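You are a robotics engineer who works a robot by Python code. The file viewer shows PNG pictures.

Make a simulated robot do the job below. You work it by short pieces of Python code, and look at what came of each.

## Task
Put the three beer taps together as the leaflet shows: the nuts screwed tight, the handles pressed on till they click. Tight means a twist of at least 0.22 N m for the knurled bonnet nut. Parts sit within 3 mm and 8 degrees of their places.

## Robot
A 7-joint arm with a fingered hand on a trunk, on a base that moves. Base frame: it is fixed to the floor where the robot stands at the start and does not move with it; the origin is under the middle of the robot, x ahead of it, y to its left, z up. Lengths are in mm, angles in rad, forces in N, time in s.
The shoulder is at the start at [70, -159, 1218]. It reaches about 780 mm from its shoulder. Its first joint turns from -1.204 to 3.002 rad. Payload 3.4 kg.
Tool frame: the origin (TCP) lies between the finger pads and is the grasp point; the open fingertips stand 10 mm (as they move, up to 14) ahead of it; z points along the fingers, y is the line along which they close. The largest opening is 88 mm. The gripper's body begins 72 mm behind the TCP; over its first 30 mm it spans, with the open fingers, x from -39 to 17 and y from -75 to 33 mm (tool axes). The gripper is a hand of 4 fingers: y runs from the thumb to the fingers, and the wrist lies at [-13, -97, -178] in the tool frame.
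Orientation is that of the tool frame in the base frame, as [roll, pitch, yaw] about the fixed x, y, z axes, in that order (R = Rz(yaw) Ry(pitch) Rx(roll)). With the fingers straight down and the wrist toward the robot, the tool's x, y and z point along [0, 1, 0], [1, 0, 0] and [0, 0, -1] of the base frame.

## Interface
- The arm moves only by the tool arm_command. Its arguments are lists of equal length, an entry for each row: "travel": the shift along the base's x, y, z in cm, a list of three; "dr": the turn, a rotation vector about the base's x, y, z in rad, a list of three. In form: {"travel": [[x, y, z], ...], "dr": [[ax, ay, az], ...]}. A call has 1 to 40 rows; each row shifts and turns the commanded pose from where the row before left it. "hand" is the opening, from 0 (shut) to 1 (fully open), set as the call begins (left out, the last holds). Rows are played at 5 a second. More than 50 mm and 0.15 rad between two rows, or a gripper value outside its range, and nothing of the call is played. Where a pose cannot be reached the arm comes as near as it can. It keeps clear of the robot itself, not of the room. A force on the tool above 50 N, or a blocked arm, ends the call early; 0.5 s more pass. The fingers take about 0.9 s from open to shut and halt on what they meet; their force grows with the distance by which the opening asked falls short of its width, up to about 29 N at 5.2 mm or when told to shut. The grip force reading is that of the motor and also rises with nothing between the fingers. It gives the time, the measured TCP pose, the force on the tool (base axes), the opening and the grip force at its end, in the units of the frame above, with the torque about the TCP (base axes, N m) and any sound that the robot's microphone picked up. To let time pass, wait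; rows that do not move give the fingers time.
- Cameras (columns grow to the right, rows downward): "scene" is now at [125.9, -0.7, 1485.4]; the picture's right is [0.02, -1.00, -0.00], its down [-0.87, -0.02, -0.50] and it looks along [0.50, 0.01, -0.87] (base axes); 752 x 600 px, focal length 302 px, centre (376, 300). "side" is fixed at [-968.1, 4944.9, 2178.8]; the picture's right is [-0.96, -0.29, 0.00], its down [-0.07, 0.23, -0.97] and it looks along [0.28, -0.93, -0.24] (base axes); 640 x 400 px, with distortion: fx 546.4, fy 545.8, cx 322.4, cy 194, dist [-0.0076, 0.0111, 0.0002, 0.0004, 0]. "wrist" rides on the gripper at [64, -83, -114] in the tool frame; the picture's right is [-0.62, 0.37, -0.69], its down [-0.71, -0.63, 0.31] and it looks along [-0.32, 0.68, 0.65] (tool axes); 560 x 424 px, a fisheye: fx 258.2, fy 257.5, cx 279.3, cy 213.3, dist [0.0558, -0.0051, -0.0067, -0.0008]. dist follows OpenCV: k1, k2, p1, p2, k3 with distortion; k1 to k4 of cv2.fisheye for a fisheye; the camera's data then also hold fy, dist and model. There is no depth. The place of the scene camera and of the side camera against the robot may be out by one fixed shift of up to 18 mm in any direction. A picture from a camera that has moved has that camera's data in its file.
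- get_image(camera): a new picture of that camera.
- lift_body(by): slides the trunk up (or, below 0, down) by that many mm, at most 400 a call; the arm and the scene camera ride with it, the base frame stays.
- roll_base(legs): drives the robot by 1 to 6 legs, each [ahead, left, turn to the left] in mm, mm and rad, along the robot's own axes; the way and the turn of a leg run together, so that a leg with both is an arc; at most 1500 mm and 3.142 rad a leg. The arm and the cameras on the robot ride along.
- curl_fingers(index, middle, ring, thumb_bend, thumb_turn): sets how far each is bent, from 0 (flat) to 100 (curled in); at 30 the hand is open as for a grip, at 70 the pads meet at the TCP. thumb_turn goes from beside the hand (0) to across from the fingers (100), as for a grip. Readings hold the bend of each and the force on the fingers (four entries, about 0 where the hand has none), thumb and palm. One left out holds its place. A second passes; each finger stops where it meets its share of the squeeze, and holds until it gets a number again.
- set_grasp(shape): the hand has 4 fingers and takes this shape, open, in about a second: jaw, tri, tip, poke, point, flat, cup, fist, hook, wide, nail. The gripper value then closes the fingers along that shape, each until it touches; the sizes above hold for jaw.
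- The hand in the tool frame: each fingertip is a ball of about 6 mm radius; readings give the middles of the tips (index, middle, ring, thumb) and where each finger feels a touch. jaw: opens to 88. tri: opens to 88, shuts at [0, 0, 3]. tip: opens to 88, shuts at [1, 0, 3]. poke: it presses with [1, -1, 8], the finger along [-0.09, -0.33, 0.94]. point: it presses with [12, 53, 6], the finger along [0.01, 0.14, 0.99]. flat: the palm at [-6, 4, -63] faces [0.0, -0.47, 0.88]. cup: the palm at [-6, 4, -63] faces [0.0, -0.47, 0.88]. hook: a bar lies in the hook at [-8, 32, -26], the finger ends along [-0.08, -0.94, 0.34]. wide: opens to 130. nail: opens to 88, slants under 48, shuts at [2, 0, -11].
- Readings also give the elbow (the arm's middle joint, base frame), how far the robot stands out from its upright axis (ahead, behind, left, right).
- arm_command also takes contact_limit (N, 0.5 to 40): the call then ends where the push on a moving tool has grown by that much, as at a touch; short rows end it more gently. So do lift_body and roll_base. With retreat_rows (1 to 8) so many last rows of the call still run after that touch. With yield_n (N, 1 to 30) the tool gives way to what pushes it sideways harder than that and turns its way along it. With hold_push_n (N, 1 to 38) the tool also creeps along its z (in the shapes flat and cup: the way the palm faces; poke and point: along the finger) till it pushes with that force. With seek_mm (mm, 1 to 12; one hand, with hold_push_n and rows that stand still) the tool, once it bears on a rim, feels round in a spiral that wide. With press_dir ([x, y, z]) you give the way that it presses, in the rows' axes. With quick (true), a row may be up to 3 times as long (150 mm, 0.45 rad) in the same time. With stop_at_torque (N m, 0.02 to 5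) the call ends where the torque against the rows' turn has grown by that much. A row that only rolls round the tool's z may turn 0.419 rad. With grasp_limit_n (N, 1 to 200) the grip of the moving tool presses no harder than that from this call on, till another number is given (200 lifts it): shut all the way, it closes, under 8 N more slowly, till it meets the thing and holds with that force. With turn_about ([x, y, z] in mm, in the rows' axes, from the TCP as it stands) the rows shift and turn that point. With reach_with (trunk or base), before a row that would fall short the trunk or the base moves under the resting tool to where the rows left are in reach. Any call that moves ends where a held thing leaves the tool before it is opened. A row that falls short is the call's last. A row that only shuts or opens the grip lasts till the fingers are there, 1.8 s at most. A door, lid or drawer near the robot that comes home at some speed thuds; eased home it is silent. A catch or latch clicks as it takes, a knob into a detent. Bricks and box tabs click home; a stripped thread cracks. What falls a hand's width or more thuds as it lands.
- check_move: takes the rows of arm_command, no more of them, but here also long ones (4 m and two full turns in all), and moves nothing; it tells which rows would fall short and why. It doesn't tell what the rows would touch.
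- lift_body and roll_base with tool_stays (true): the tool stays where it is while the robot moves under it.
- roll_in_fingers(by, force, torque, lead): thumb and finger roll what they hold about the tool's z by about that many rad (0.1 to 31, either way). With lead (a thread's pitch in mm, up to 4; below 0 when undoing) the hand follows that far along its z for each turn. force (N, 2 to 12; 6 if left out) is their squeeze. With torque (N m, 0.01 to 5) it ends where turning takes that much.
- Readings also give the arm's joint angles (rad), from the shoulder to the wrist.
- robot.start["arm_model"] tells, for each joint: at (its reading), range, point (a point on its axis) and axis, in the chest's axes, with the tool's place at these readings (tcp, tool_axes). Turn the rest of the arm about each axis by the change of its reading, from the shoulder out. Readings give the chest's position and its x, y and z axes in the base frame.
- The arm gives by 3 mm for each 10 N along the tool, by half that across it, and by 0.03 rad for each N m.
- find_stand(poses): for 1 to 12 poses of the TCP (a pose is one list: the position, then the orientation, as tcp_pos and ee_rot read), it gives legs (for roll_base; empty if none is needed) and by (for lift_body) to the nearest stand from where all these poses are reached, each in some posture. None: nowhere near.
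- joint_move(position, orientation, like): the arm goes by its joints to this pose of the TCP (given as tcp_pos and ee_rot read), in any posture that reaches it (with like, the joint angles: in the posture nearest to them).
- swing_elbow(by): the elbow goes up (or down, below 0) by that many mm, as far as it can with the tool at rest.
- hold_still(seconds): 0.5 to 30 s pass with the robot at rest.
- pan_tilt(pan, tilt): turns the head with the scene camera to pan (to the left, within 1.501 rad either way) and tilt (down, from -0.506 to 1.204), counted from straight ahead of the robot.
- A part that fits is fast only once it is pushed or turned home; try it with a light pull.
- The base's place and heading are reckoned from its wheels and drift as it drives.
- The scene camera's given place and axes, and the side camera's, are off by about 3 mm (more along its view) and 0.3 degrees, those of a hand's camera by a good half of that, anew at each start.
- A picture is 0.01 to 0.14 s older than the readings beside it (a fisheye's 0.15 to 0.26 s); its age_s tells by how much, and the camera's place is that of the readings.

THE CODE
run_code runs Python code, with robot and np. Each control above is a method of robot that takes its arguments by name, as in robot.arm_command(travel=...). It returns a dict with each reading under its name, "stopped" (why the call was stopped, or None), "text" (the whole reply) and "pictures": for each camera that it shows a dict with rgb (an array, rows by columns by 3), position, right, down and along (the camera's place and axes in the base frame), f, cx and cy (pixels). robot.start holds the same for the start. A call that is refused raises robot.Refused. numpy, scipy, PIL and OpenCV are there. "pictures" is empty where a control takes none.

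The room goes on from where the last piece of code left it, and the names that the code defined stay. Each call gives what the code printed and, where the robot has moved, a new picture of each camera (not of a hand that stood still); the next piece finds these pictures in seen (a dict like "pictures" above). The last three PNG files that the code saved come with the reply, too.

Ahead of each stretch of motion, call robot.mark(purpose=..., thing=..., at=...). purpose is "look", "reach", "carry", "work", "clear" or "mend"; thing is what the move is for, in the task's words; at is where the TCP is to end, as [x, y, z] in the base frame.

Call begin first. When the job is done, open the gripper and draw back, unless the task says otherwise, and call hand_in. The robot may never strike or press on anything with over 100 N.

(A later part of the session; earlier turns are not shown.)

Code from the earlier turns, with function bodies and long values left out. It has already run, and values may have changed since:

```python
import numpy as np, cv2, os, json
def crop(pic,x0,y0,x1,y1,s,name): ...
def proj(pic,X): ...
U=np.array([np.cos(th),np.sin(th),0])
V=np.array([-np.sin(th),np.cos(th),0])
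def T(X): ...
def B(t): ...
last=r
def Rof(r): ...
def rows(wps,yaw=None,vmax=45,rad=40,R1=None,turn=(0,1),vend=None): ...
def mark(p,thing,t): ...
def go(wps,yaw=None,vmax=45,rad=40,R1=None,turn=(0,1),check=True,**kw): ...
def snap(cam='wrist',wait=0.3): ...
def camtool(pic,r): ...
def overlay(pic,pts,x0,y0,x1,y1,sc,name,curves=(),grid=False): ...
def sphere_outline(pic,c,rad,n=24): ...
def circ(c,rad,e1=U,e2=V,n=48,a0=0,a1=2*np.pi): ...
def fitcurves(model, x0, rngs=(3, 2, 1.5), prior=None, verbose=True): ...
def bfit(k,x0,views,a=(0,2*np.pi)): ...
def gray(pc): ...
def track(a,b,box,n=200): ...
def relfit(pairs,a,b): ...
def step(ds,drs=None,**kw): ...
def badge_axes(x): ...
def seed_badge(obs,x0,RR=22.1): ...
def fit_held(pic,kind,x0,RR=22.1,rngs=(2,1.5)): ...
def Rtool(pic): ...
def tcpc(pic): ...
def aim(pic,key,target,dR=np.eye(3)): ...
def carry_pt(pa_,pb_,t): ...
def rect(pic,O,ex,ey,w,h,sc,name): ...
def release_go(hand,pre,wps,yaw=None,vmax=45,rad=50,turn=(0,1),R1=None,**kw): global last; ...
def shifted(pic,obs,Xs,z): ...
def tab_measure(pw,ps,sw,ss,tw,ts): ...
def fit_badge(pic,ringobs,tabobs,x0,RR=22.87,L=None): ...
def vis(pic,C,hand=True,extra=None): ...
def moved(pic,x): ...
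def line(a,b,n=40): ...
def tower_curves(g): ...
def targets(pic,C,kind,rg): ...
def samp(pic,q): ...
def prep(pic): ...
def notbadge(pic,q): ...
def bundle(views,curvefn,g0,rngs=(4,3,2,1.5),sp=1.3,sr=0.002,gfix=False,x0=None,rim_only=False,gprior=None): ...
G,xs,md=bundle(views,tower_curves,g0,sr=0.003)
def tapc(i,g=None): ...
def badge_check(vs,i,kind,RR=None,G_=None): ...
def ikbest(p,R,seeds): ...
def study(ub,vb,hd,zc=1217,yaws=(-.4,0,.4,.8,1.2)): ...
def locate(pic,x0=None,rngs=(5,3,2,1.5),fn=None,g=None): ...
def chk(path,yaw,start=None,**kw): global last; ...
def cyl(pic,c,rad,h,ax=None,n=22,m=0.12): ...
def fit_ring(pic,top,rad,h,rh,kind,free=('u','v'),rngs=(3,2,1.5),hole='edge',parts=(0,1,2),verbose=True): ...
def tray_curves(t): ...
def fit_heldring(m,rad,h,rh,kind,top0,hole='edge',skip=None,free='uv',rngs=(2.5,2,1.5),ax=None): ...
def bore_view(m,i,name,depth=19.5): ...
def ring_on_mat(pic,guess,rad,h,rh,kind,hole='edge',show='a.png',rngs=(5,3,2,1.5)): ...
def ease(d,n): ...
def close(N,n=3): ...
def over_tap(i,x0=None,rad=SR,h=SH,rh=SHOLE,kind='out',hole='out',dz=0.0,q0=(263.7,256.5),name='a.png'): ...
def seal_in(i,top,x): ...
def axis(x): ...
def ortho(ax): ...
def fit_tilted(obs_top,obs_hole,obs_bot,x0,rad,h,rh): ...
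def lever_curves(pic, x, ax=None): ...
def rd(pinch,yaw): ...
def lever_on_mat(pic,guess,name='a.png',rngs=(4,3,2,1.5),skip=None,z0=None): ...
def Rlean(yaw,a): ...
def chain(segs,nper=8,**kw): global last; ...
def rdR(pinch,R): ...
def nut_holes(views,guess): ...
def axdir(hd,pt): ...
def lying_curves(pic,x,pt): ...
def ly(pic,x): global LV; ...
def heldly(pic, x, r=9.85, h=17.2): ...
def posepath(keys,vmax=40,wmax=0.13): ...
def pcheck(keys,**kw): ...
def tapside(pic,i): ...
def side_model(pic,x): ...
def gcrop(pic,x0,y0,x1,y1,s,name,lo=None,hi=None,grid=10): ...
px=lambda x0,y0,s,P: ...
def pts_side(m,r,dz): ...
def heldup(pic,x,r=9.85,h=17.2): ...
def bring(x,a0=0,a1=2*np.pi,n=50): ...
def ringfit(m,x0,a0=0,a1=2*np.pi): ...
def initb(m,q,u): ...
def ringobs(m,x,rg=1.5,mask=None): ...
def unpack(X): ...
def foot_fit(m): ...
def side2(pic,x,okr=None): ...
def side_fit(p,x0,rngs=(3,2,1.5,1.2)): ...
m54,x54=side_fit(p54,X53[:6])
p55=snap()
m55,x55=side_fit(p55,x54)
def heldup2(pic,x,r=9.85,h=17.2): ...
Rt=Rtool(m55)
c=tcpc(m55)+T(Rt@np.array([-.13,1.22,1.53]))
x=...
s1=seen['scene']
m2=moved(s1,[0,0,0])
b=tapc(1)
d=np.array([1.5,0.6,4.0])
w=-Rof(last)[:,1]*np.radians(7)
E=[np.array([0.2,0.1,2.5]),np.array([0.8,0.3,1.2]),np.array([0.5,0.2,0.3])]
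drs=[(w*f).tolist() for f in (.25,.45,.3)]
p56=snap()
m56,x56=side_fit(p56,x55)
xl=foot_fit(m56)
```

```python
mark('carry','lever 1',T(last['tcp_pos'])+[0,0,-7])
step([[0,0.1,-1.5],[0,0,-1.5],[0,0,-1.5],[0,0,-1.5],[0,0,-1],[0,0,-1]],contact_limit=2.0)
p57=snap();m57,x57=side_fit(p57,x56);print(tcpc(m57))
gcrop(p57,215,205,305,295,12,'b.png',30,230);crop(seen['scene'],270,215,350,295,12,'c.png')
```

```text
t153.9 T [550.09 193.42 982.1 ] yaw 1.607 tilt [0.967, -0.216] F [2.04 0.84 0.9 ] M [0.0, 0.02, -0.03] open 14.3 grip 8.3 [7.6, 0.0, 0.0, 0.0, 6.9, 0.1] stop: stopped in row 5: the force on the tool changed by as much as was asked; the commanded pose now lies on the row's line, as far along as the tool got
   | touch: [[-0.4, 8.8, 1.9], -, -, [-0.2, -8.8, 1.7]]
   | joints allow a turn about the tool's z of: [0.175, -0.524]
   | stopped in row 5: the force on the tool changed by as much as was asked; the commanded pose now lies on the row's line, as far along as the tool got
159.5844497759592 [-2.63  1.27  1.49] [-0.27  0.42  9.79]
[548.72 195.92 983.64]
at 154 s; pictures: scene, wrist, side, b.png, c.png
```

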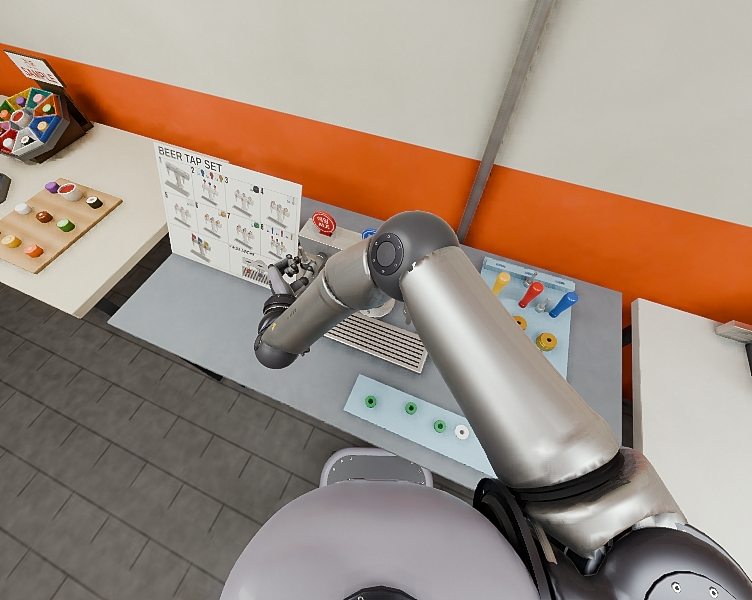

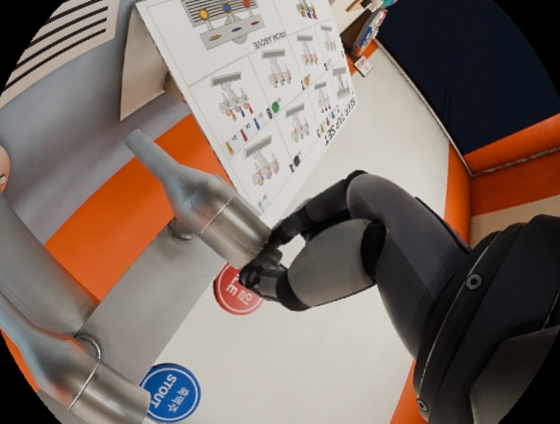

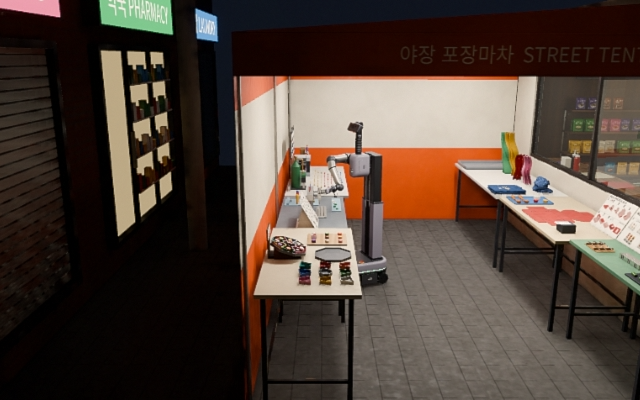

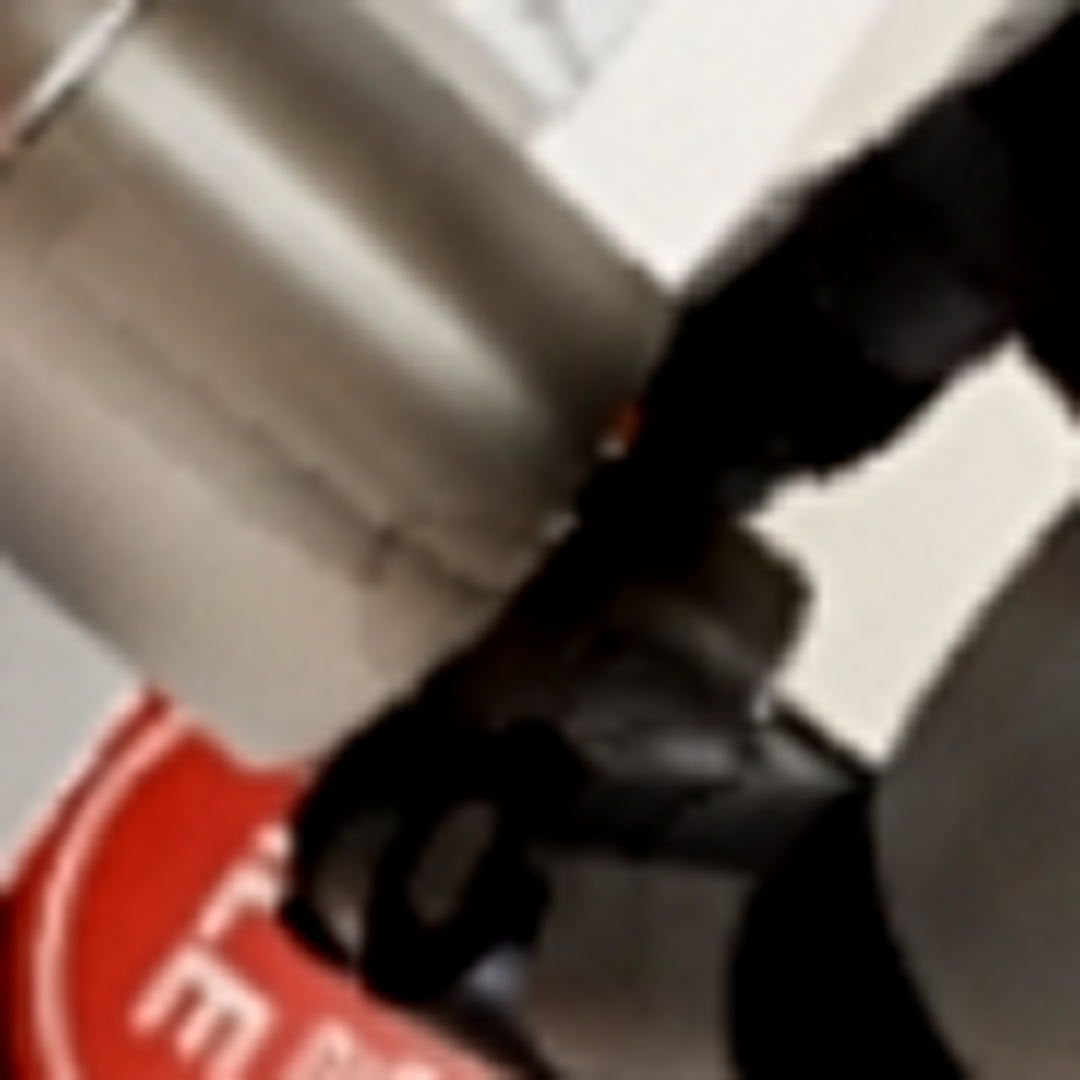

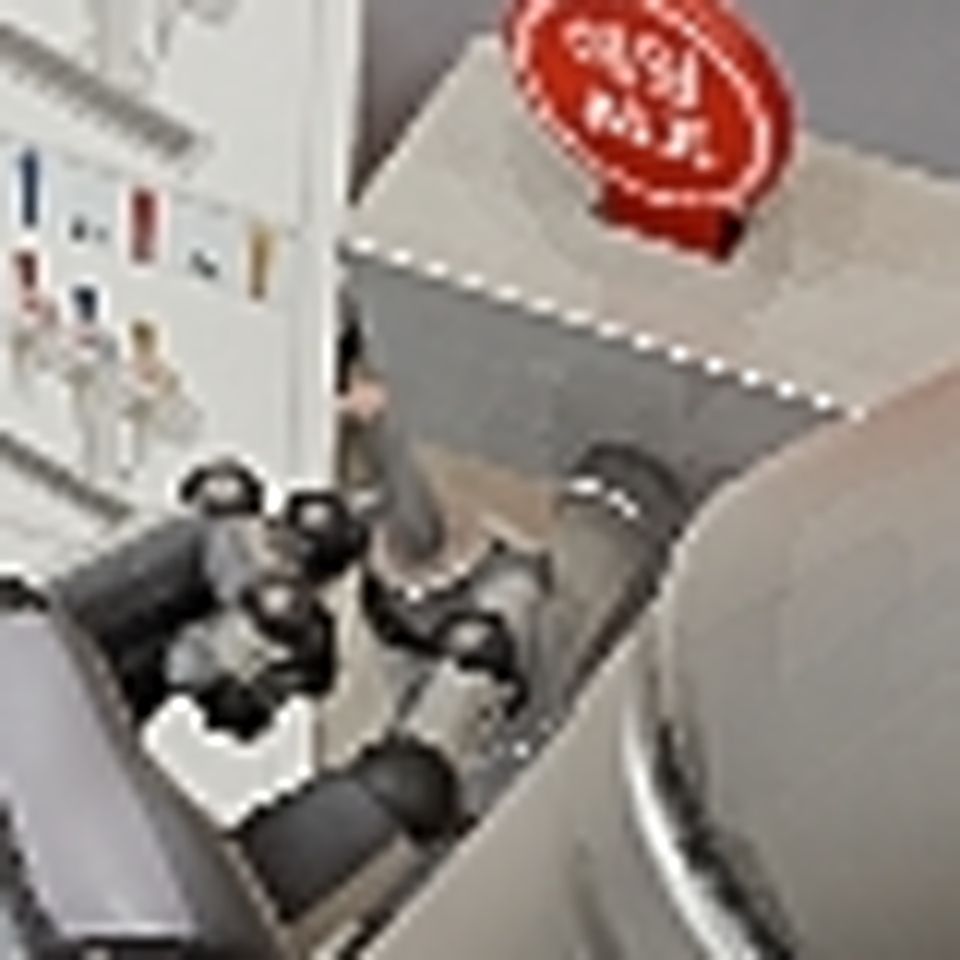

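```python
mark('carry','lever 1',T(last['tcp_pos'])+[1.4,0.3,-4])
step([[1.4,0.3,0]])
F0=np.array(last['contact_force'])
step([[0,0,-1.0]]*4,contact_limit=2.0)
p58=snap();m58,x58=side_fit(p58,x57);print(tcpc(m58))
gcrop(p58,215,205,305,295,12,'b.png',5,200);crop(seen['scene'],270,215,350,295,12,'c.png')
```

```text
t154.3 T [550.12 193.52 982.2 ] yaw 1.607 tilt [0.967, -0.216] F [ 0.55  0.77 -0.5 ] M [-0.02, -0.02, 0.03] open 14.3 grip 7.7 [7.4, 0.0, 0.1, 0.1, 7.0, 0.1] stop: None
   | touch: [[0.2, 8.3, 2.4], -, -, [0.1, -9.0, 1.6]]
   | joints allow a turn about the tool's z of: [0.175, -0.524]
t155.8 T [550.47 193.3  981.4 ] yaw 1.607 tilt [0.967, -0.216] F [0.12 0.07 1.3 ] M [-0.04, -0.01, 0.01] open 14.2 grip 8.1 [8.2, 0.0, 0.1, 0.1, 7.5, 0.0] stop: stopped in row 4: the force on the tool changed by as much as was asked; the commanded pose now lies on the row's line, as far along as the tool got
   | touch: [[0.3, 8.4, 2.6], -, -, [0.6, -10.2, 1.9]]
   | joints allow a turn about the tool's z of: [0.175, -0.524]
   | stopped in row 4: the force on the tool changed by as much as was asked; the commanded pose now lies on the row's line, as far along as the tool got
170.4903903990212 [-2.3   0.09  1.01] [-1.08 -1.48 10.89]
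[549.85 196.49 981.07]
at 156 s; pictures: scene, wrist, side, b.png, c.png
```

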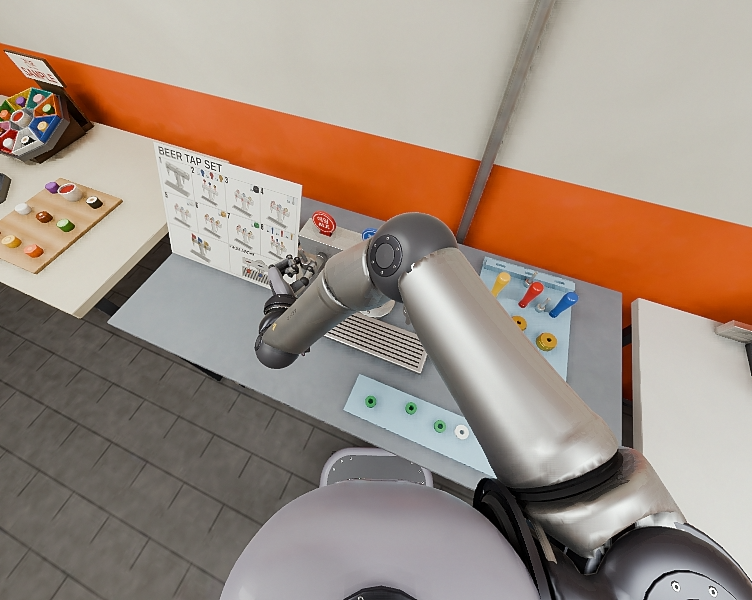

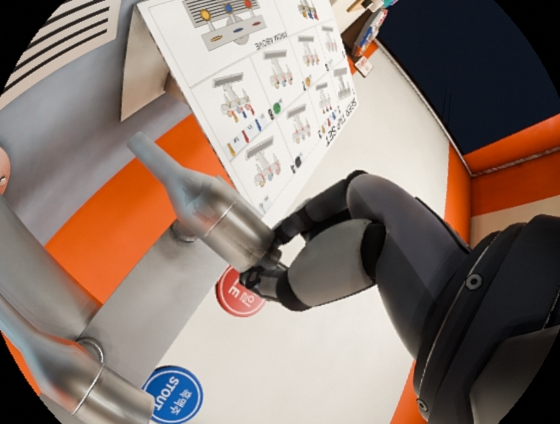

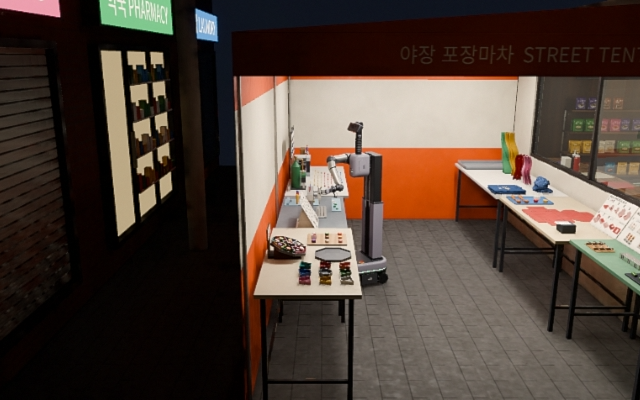

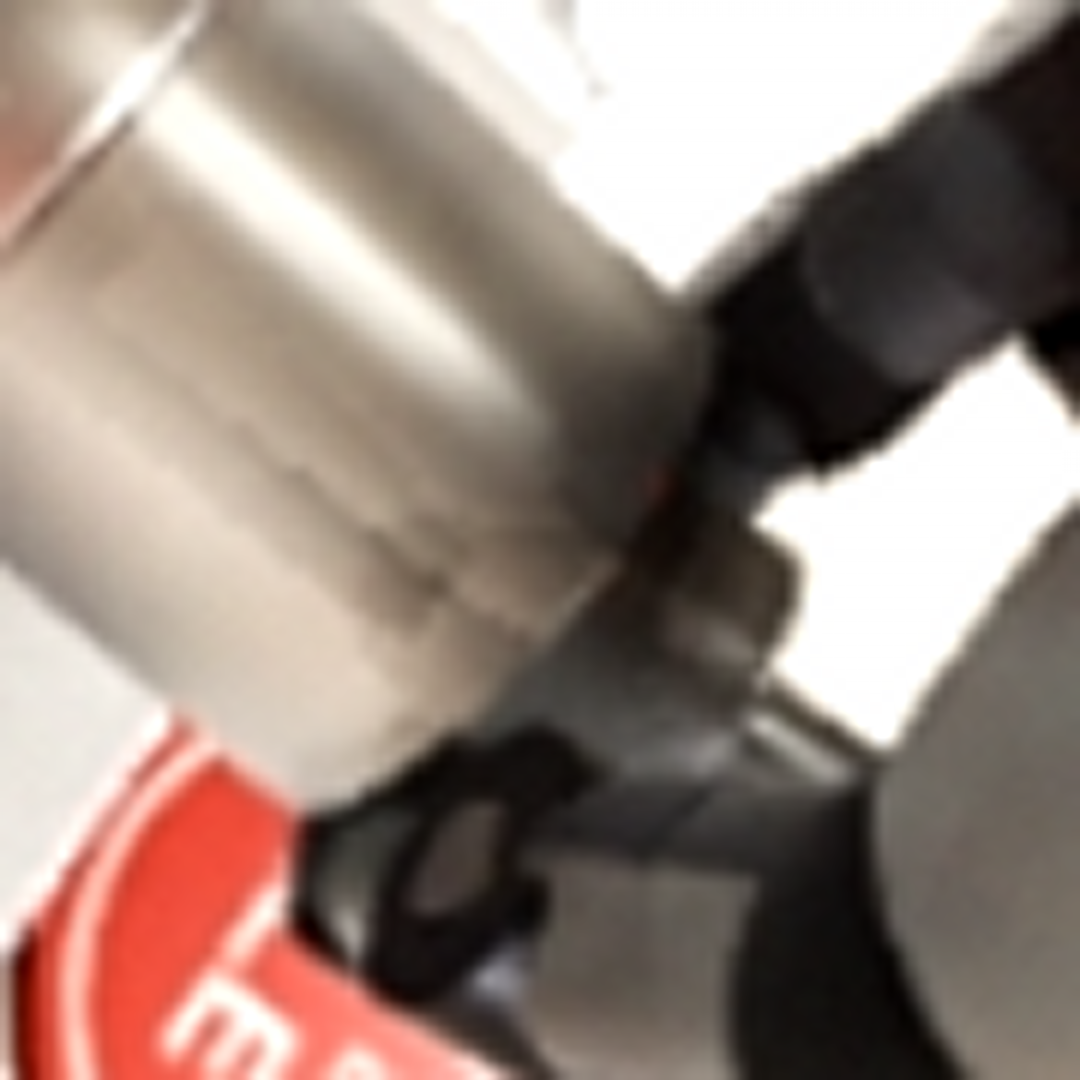

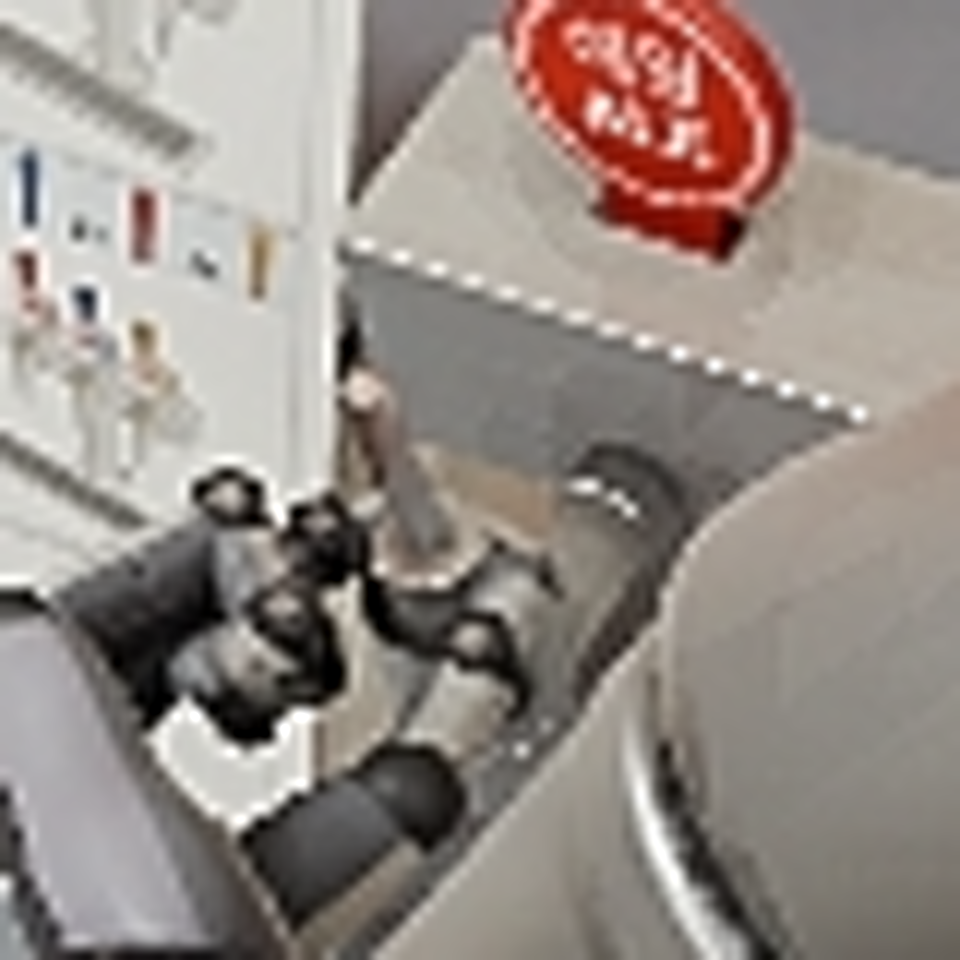

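```python
mark('clear','lever 1',T(last['tcp_pos']))
step([[0,0,0]]*2,hand=0.42)
p59=snap()
gcrop(p59,205,195,315,305,10,'b.png',5,220);crop(seen['scene'],270,215,350,295,12,'c.png');print(last['text'][-400:])
```

```text
t157.3 T [550.32 193.14 981.4 ] yaw 1.607 tilt [0.967, -0.216] F [ 0.02  0.41 -0.2 ] M [0.0, 0.04, -0.02] open 37.2 grip 0.1 [0.1, 0.0, 0.0, 0.1, 0.1, 0.1] stop: None
   | mean force: [0.28, 0.1, 0.44]
   | joints allow a turn about the tool's z of: [0.175, -0.524]
553, -2.719, -1.569, 0.962]
elbow: [427.7, 88.0, 1235.5]
joints allow a turn about the tool's z of: [0.175, -0.524]
trunk travel left (down, up): [-840.0, 0.0]
robot x, y, heading: [158.3, -84.2, 0.652]
stands out: [531.0, 249.0, 256.0, 262.0]
chest position: [159.0, -81.8, 1216.5]
chest axes: [[0.7965, 0.6046, -0.0006], [-0.6046, 0.7965, 0.0], [0.0005, 0.0004, 1.0]]
head pan, tilt: [0.023, 1.047]
at 157 s; pictures: scene, wrist, side, b.png, c.png
```

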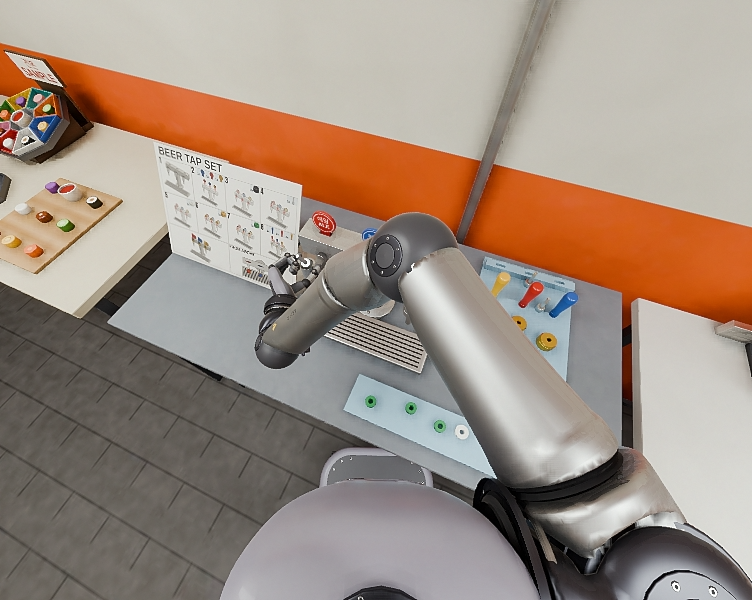

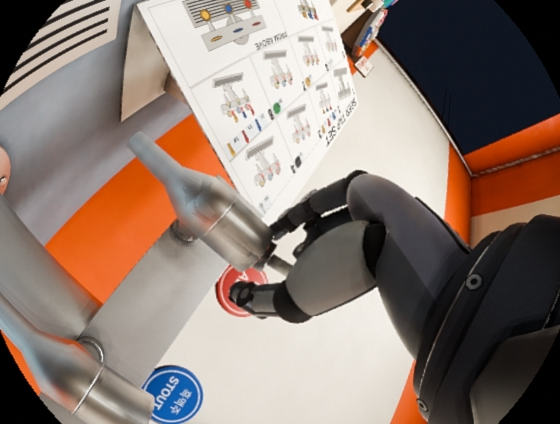

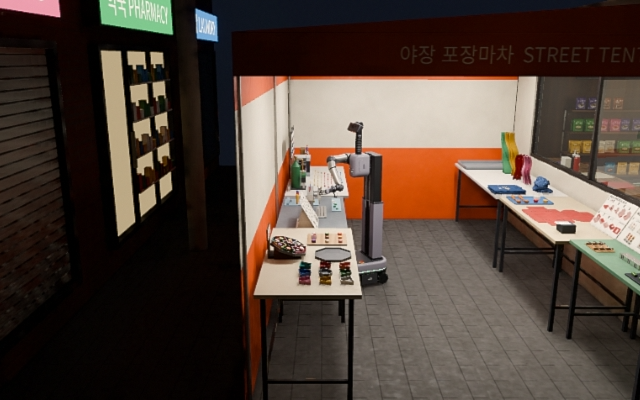

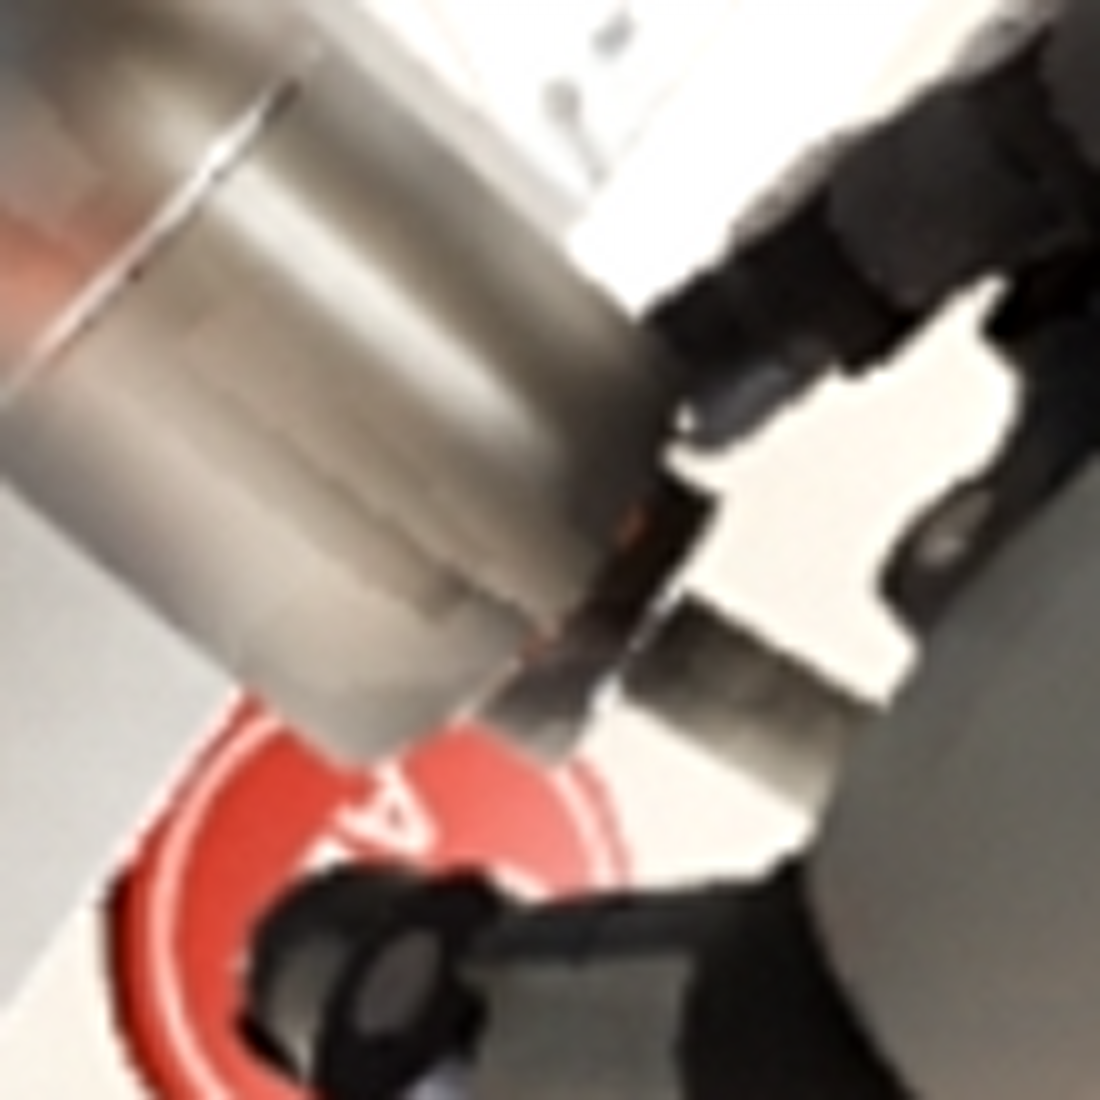

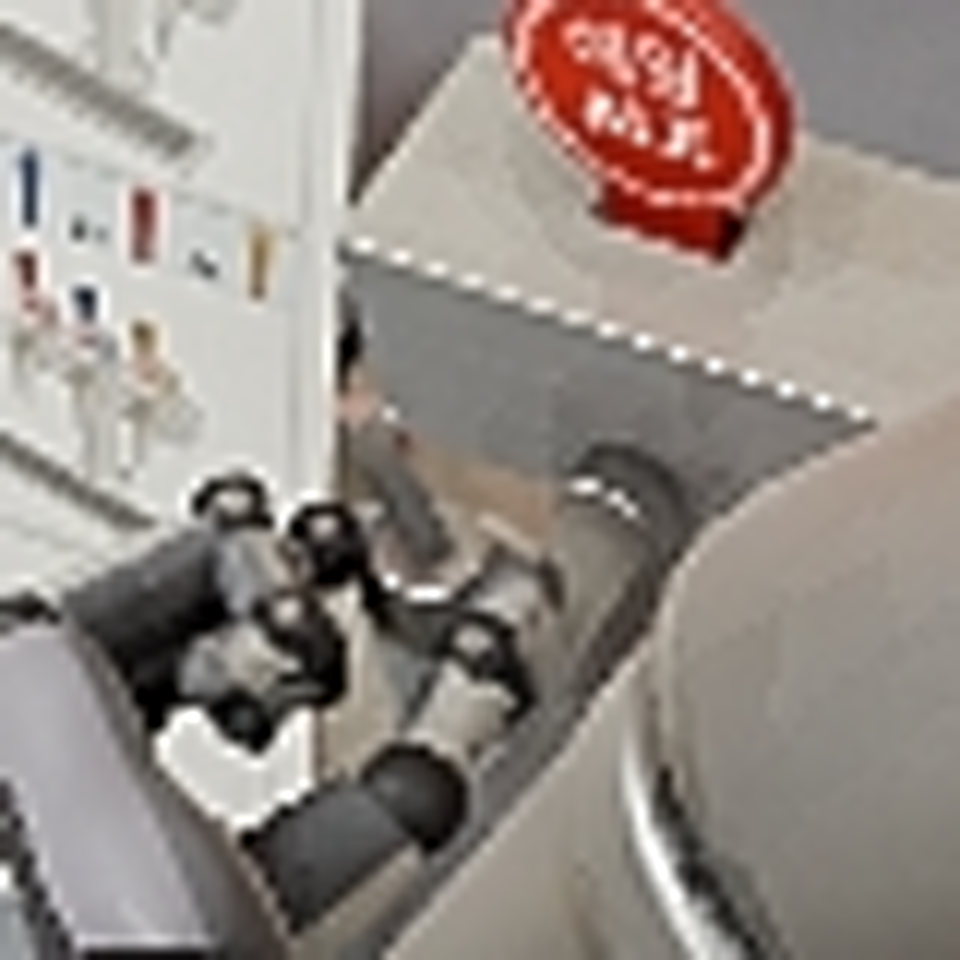

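```python
p60=snap();m60,x60=side_fit(p60,x58);prep(m60)
def stuck(pic,x,r=9.85,h=17.2):
    t=B(x[:3]);ax=B([x[3],x[4],1]);ax/=np.linalg.norm(ax);d=pic['position']-t;d=d-(d@ax)*ax;d/=np.linalg.norm(d);s_=np.cross(ax,d)
    if s_@V<0:s_=-s_
    return [circ(t,r-.2,d,s_,16,-1.3,1.3)]+[line(t+4*ax+sg*4*s_,t+13*ax+sg*4*s_,10) for sg in(1,-1)]+[line(t-3*ax+sg*r*s_,t-.5*ax+sg*r*s_,4) for sg in(1,-1)]
for t0 in (-.15,0,.15):
    x=fitcurves(lambda x:[(m60,C,'edge') for C in stuck(m60,x)],np.r_[tapc(1)+[2,2,11],t0,.15],rngs=(3,2,1.5),prior=lambda x:np.r_[(x[0]-13*x[3]-tapc(1)[0]-3)*0.5])
    print(x[:3]-tapc(1),np.degrees(x[3:]))
overlay(m60,[B(tapc(1))],225,215,305,295,13,'a.png',stuck(m60,x)+[circ(B(tapc(1)),15.5,U,V,60)])
s1=seen['scene'];b=tapc(1)
overlay(s1,[B(b+[0,0,11]),B(b+[0,0,50])],280,230,330,280,20,'b.png',[c_ for c_,k in tower_curves(G)])
```

```text
164.02107226396456 [-2.34 -0.18  1.22] [-1.54 -1.18 12.03]
fit [553.63 200.64 985.85  -0.38   0.  ] med px 0.11
[ 5.35  3.97 11.64] [-21.81   0.28]
fit [552.53 199.91 984.37   0.09   0.19] med px 0.10
[ 4.25  3.24 10.15] [ 4.88 10.88]
fit [552.71 200.54 986.93   0.11   0.18] med px 0.11
[ 4.43  3.88 12.71] [ 6.36 10.11]
at 157 s; pictures: a.png, b.png
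```

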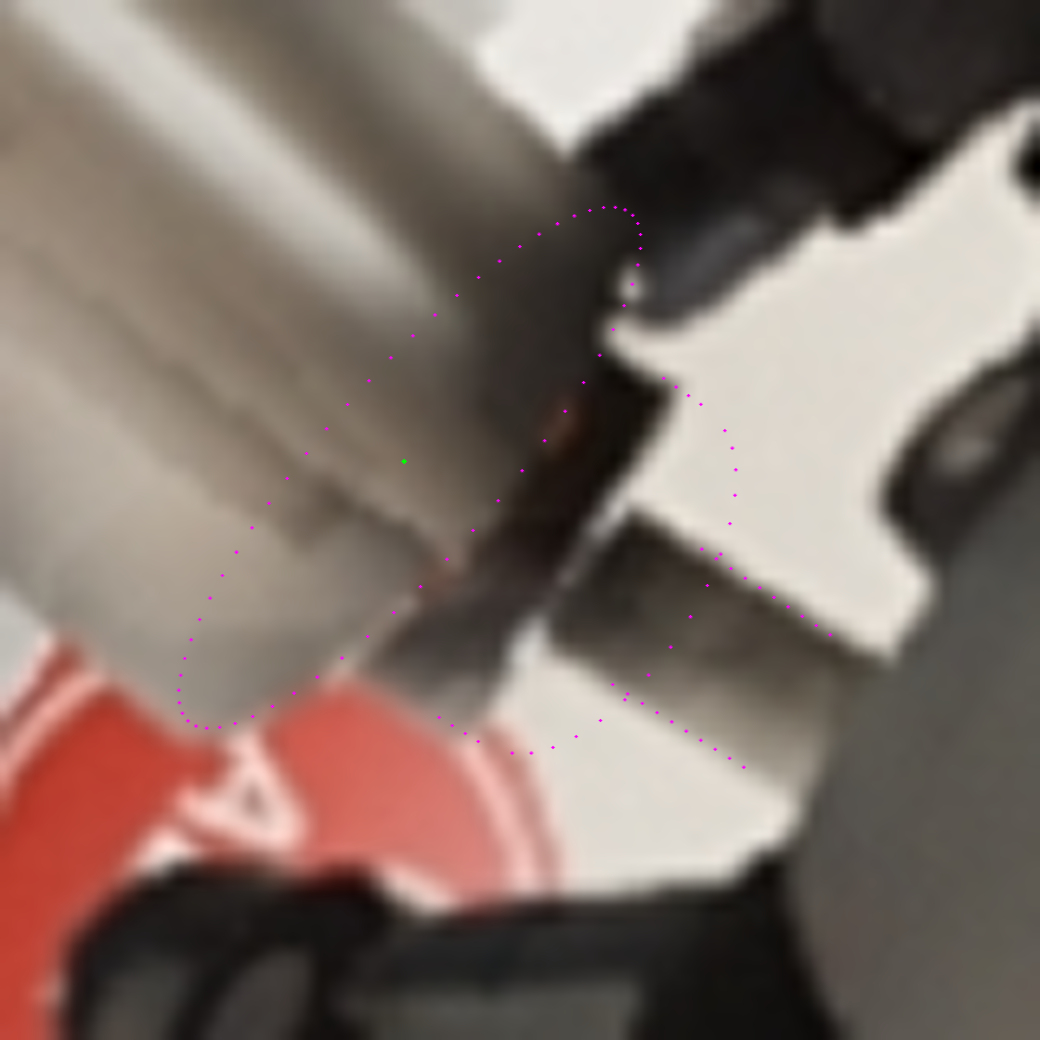

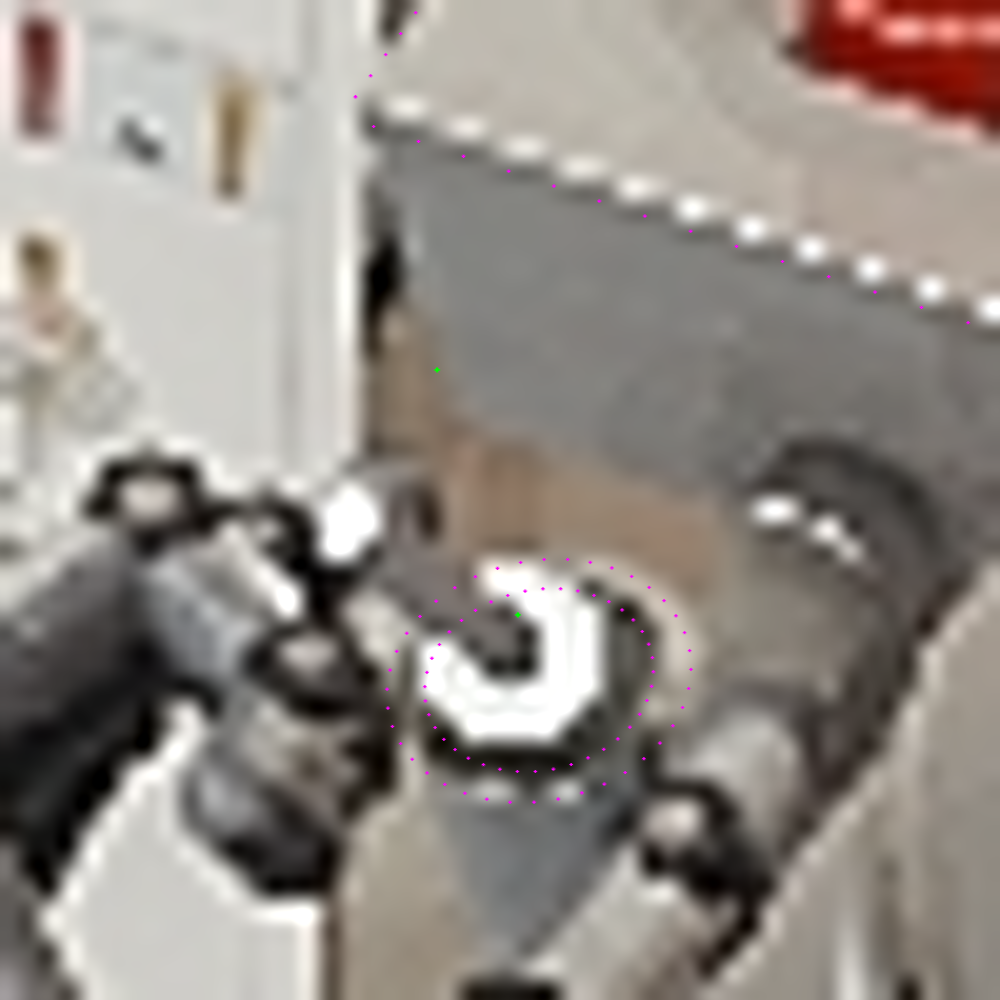

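```python
P0=T(last['tcp_pos'])
mark('mend','lever 1',P0+[-8.5,0,19])
E=[np.array(x,float) for x in [(-6,0.3,3),(-10,0.5,9),(-7,0.4,7)]]
print(robot.check_move(travel=[(B(x)/10).tolist() for x in E],dr=[[0,0,0]]*3)['text'][:100])
step(E)
step([[0,0,0]]*3+[[2.5,-0.2,0]]*5+[[1.5,0,0]],hand=0.02,contact_limit=4)
p61=snap();s61=snap('scene',0)
gcrop(p61,195,185,315,305,9,'b.png',5,220);crop(s61,270,215,350,295,12,'c.png');print(last['fingertips'])
```

```text
every row is in reach
fingertips at the last pose, as now bent (base frame): [[448.0, 365.0, 999.0],
t158.5 T [ 527.19  194.46 1000.2 ] yaw 1.608 tilt [0.967, -0.215] F [-0.27 -0.54 -0.5 ] M [0.01, 0.03, -0.01] open 37.2 grip 0.0 [0.0, 0.1, 0.0, 0.0, 0.0, 0.1] stop: None
   | joints allow a turn about the tool's z of: [0.175, -0.873]
t161.9 T [541.23 193.52 999.6 ] yaw 1.606 tilt [0.967, -0.216] F [-0.21 -0.35 -0.3 ] M [0.02, -0.03, 0.01] open 2.9 grip 0.0 [0.3, 0.0, 0.1, 0.1, 0.0, 0.0] stop: None
   | joints allow a turn about the tool's z of: [0.175, -0.873]
[[1.0, 6.3, 3.0], [-7.3, -2.5, -39.9], [-20.7, -5.2, -46.5], [0.3, -8.2, 1.8]]
at 162 s; pictures: scene, wrist, side, b.png, c.png
```

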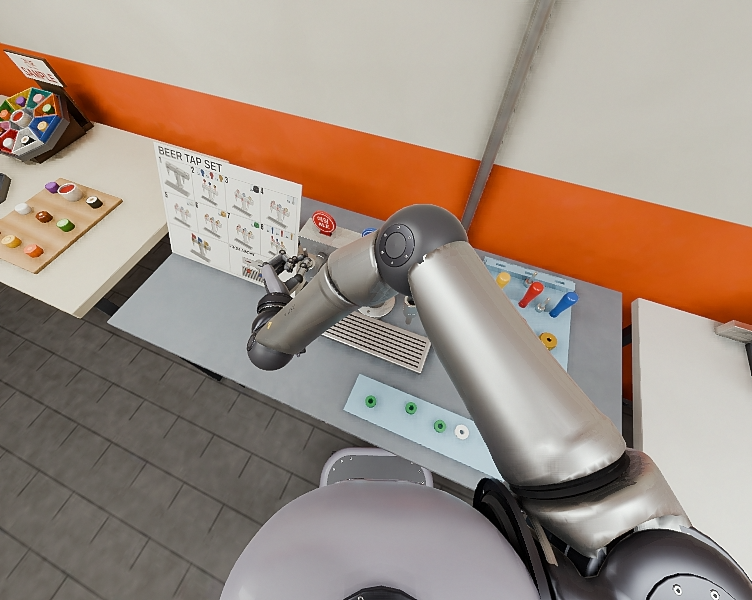

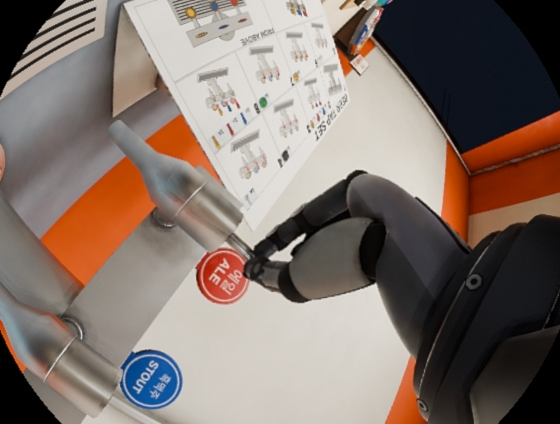

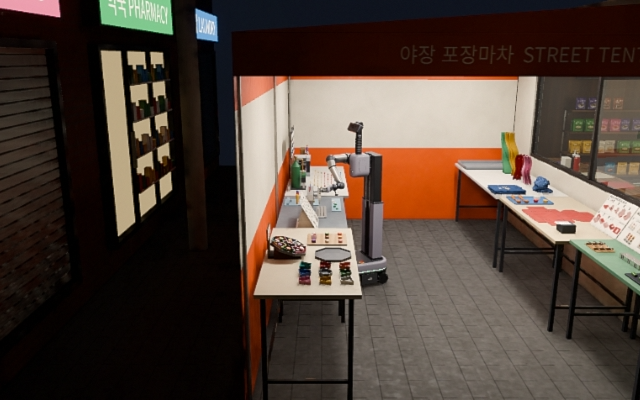

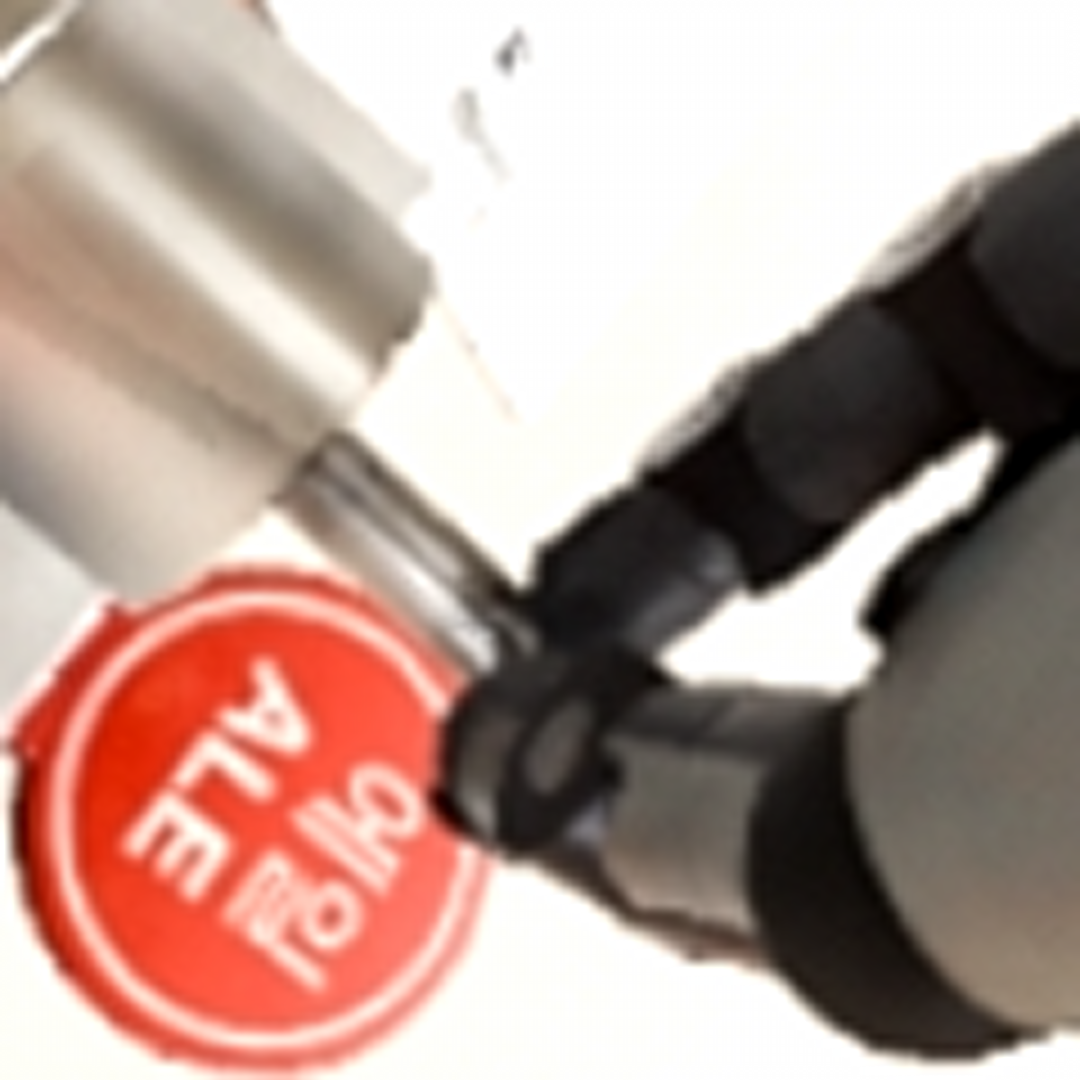

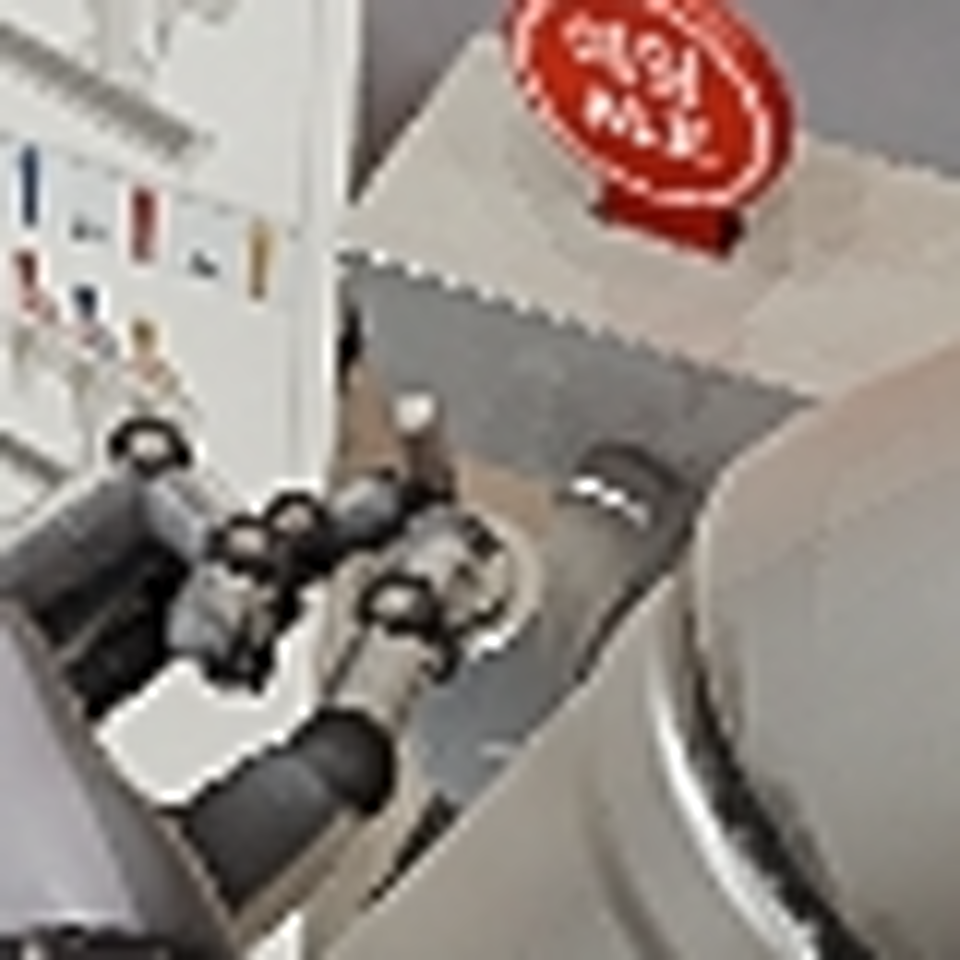

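```python
m61,x61=side_fit(p61,x58);print(tcpc(m61))
b=tapc(1)
overlay(s61,[B(b+[0,0,0]),B(b+[0,0,36.5])],280,230,330,280,20,'b.png',[c_ for c_,k in tower_curves(G)])
overlay(m61,[B(b)],195,185,295,285,11,'a.png',[line(B(b)+4*s*B([0.37,-.93,0]),B(b+[0,0,36.5])+4*s*B([0.37,-.93,0]),20) for s in (1,-1)]+[circ(B(b),15.5,U,V,60),circ(B(b+[0,0,3]),9.8,U,V,40)])
```

```text
180.13197702335384 [-2.95  0.73  0.87] [ 1.03 -1.1  10.03]
[ 539.57  196.11 1000.18]
at 162 s; pictures: b.png, a.png
```

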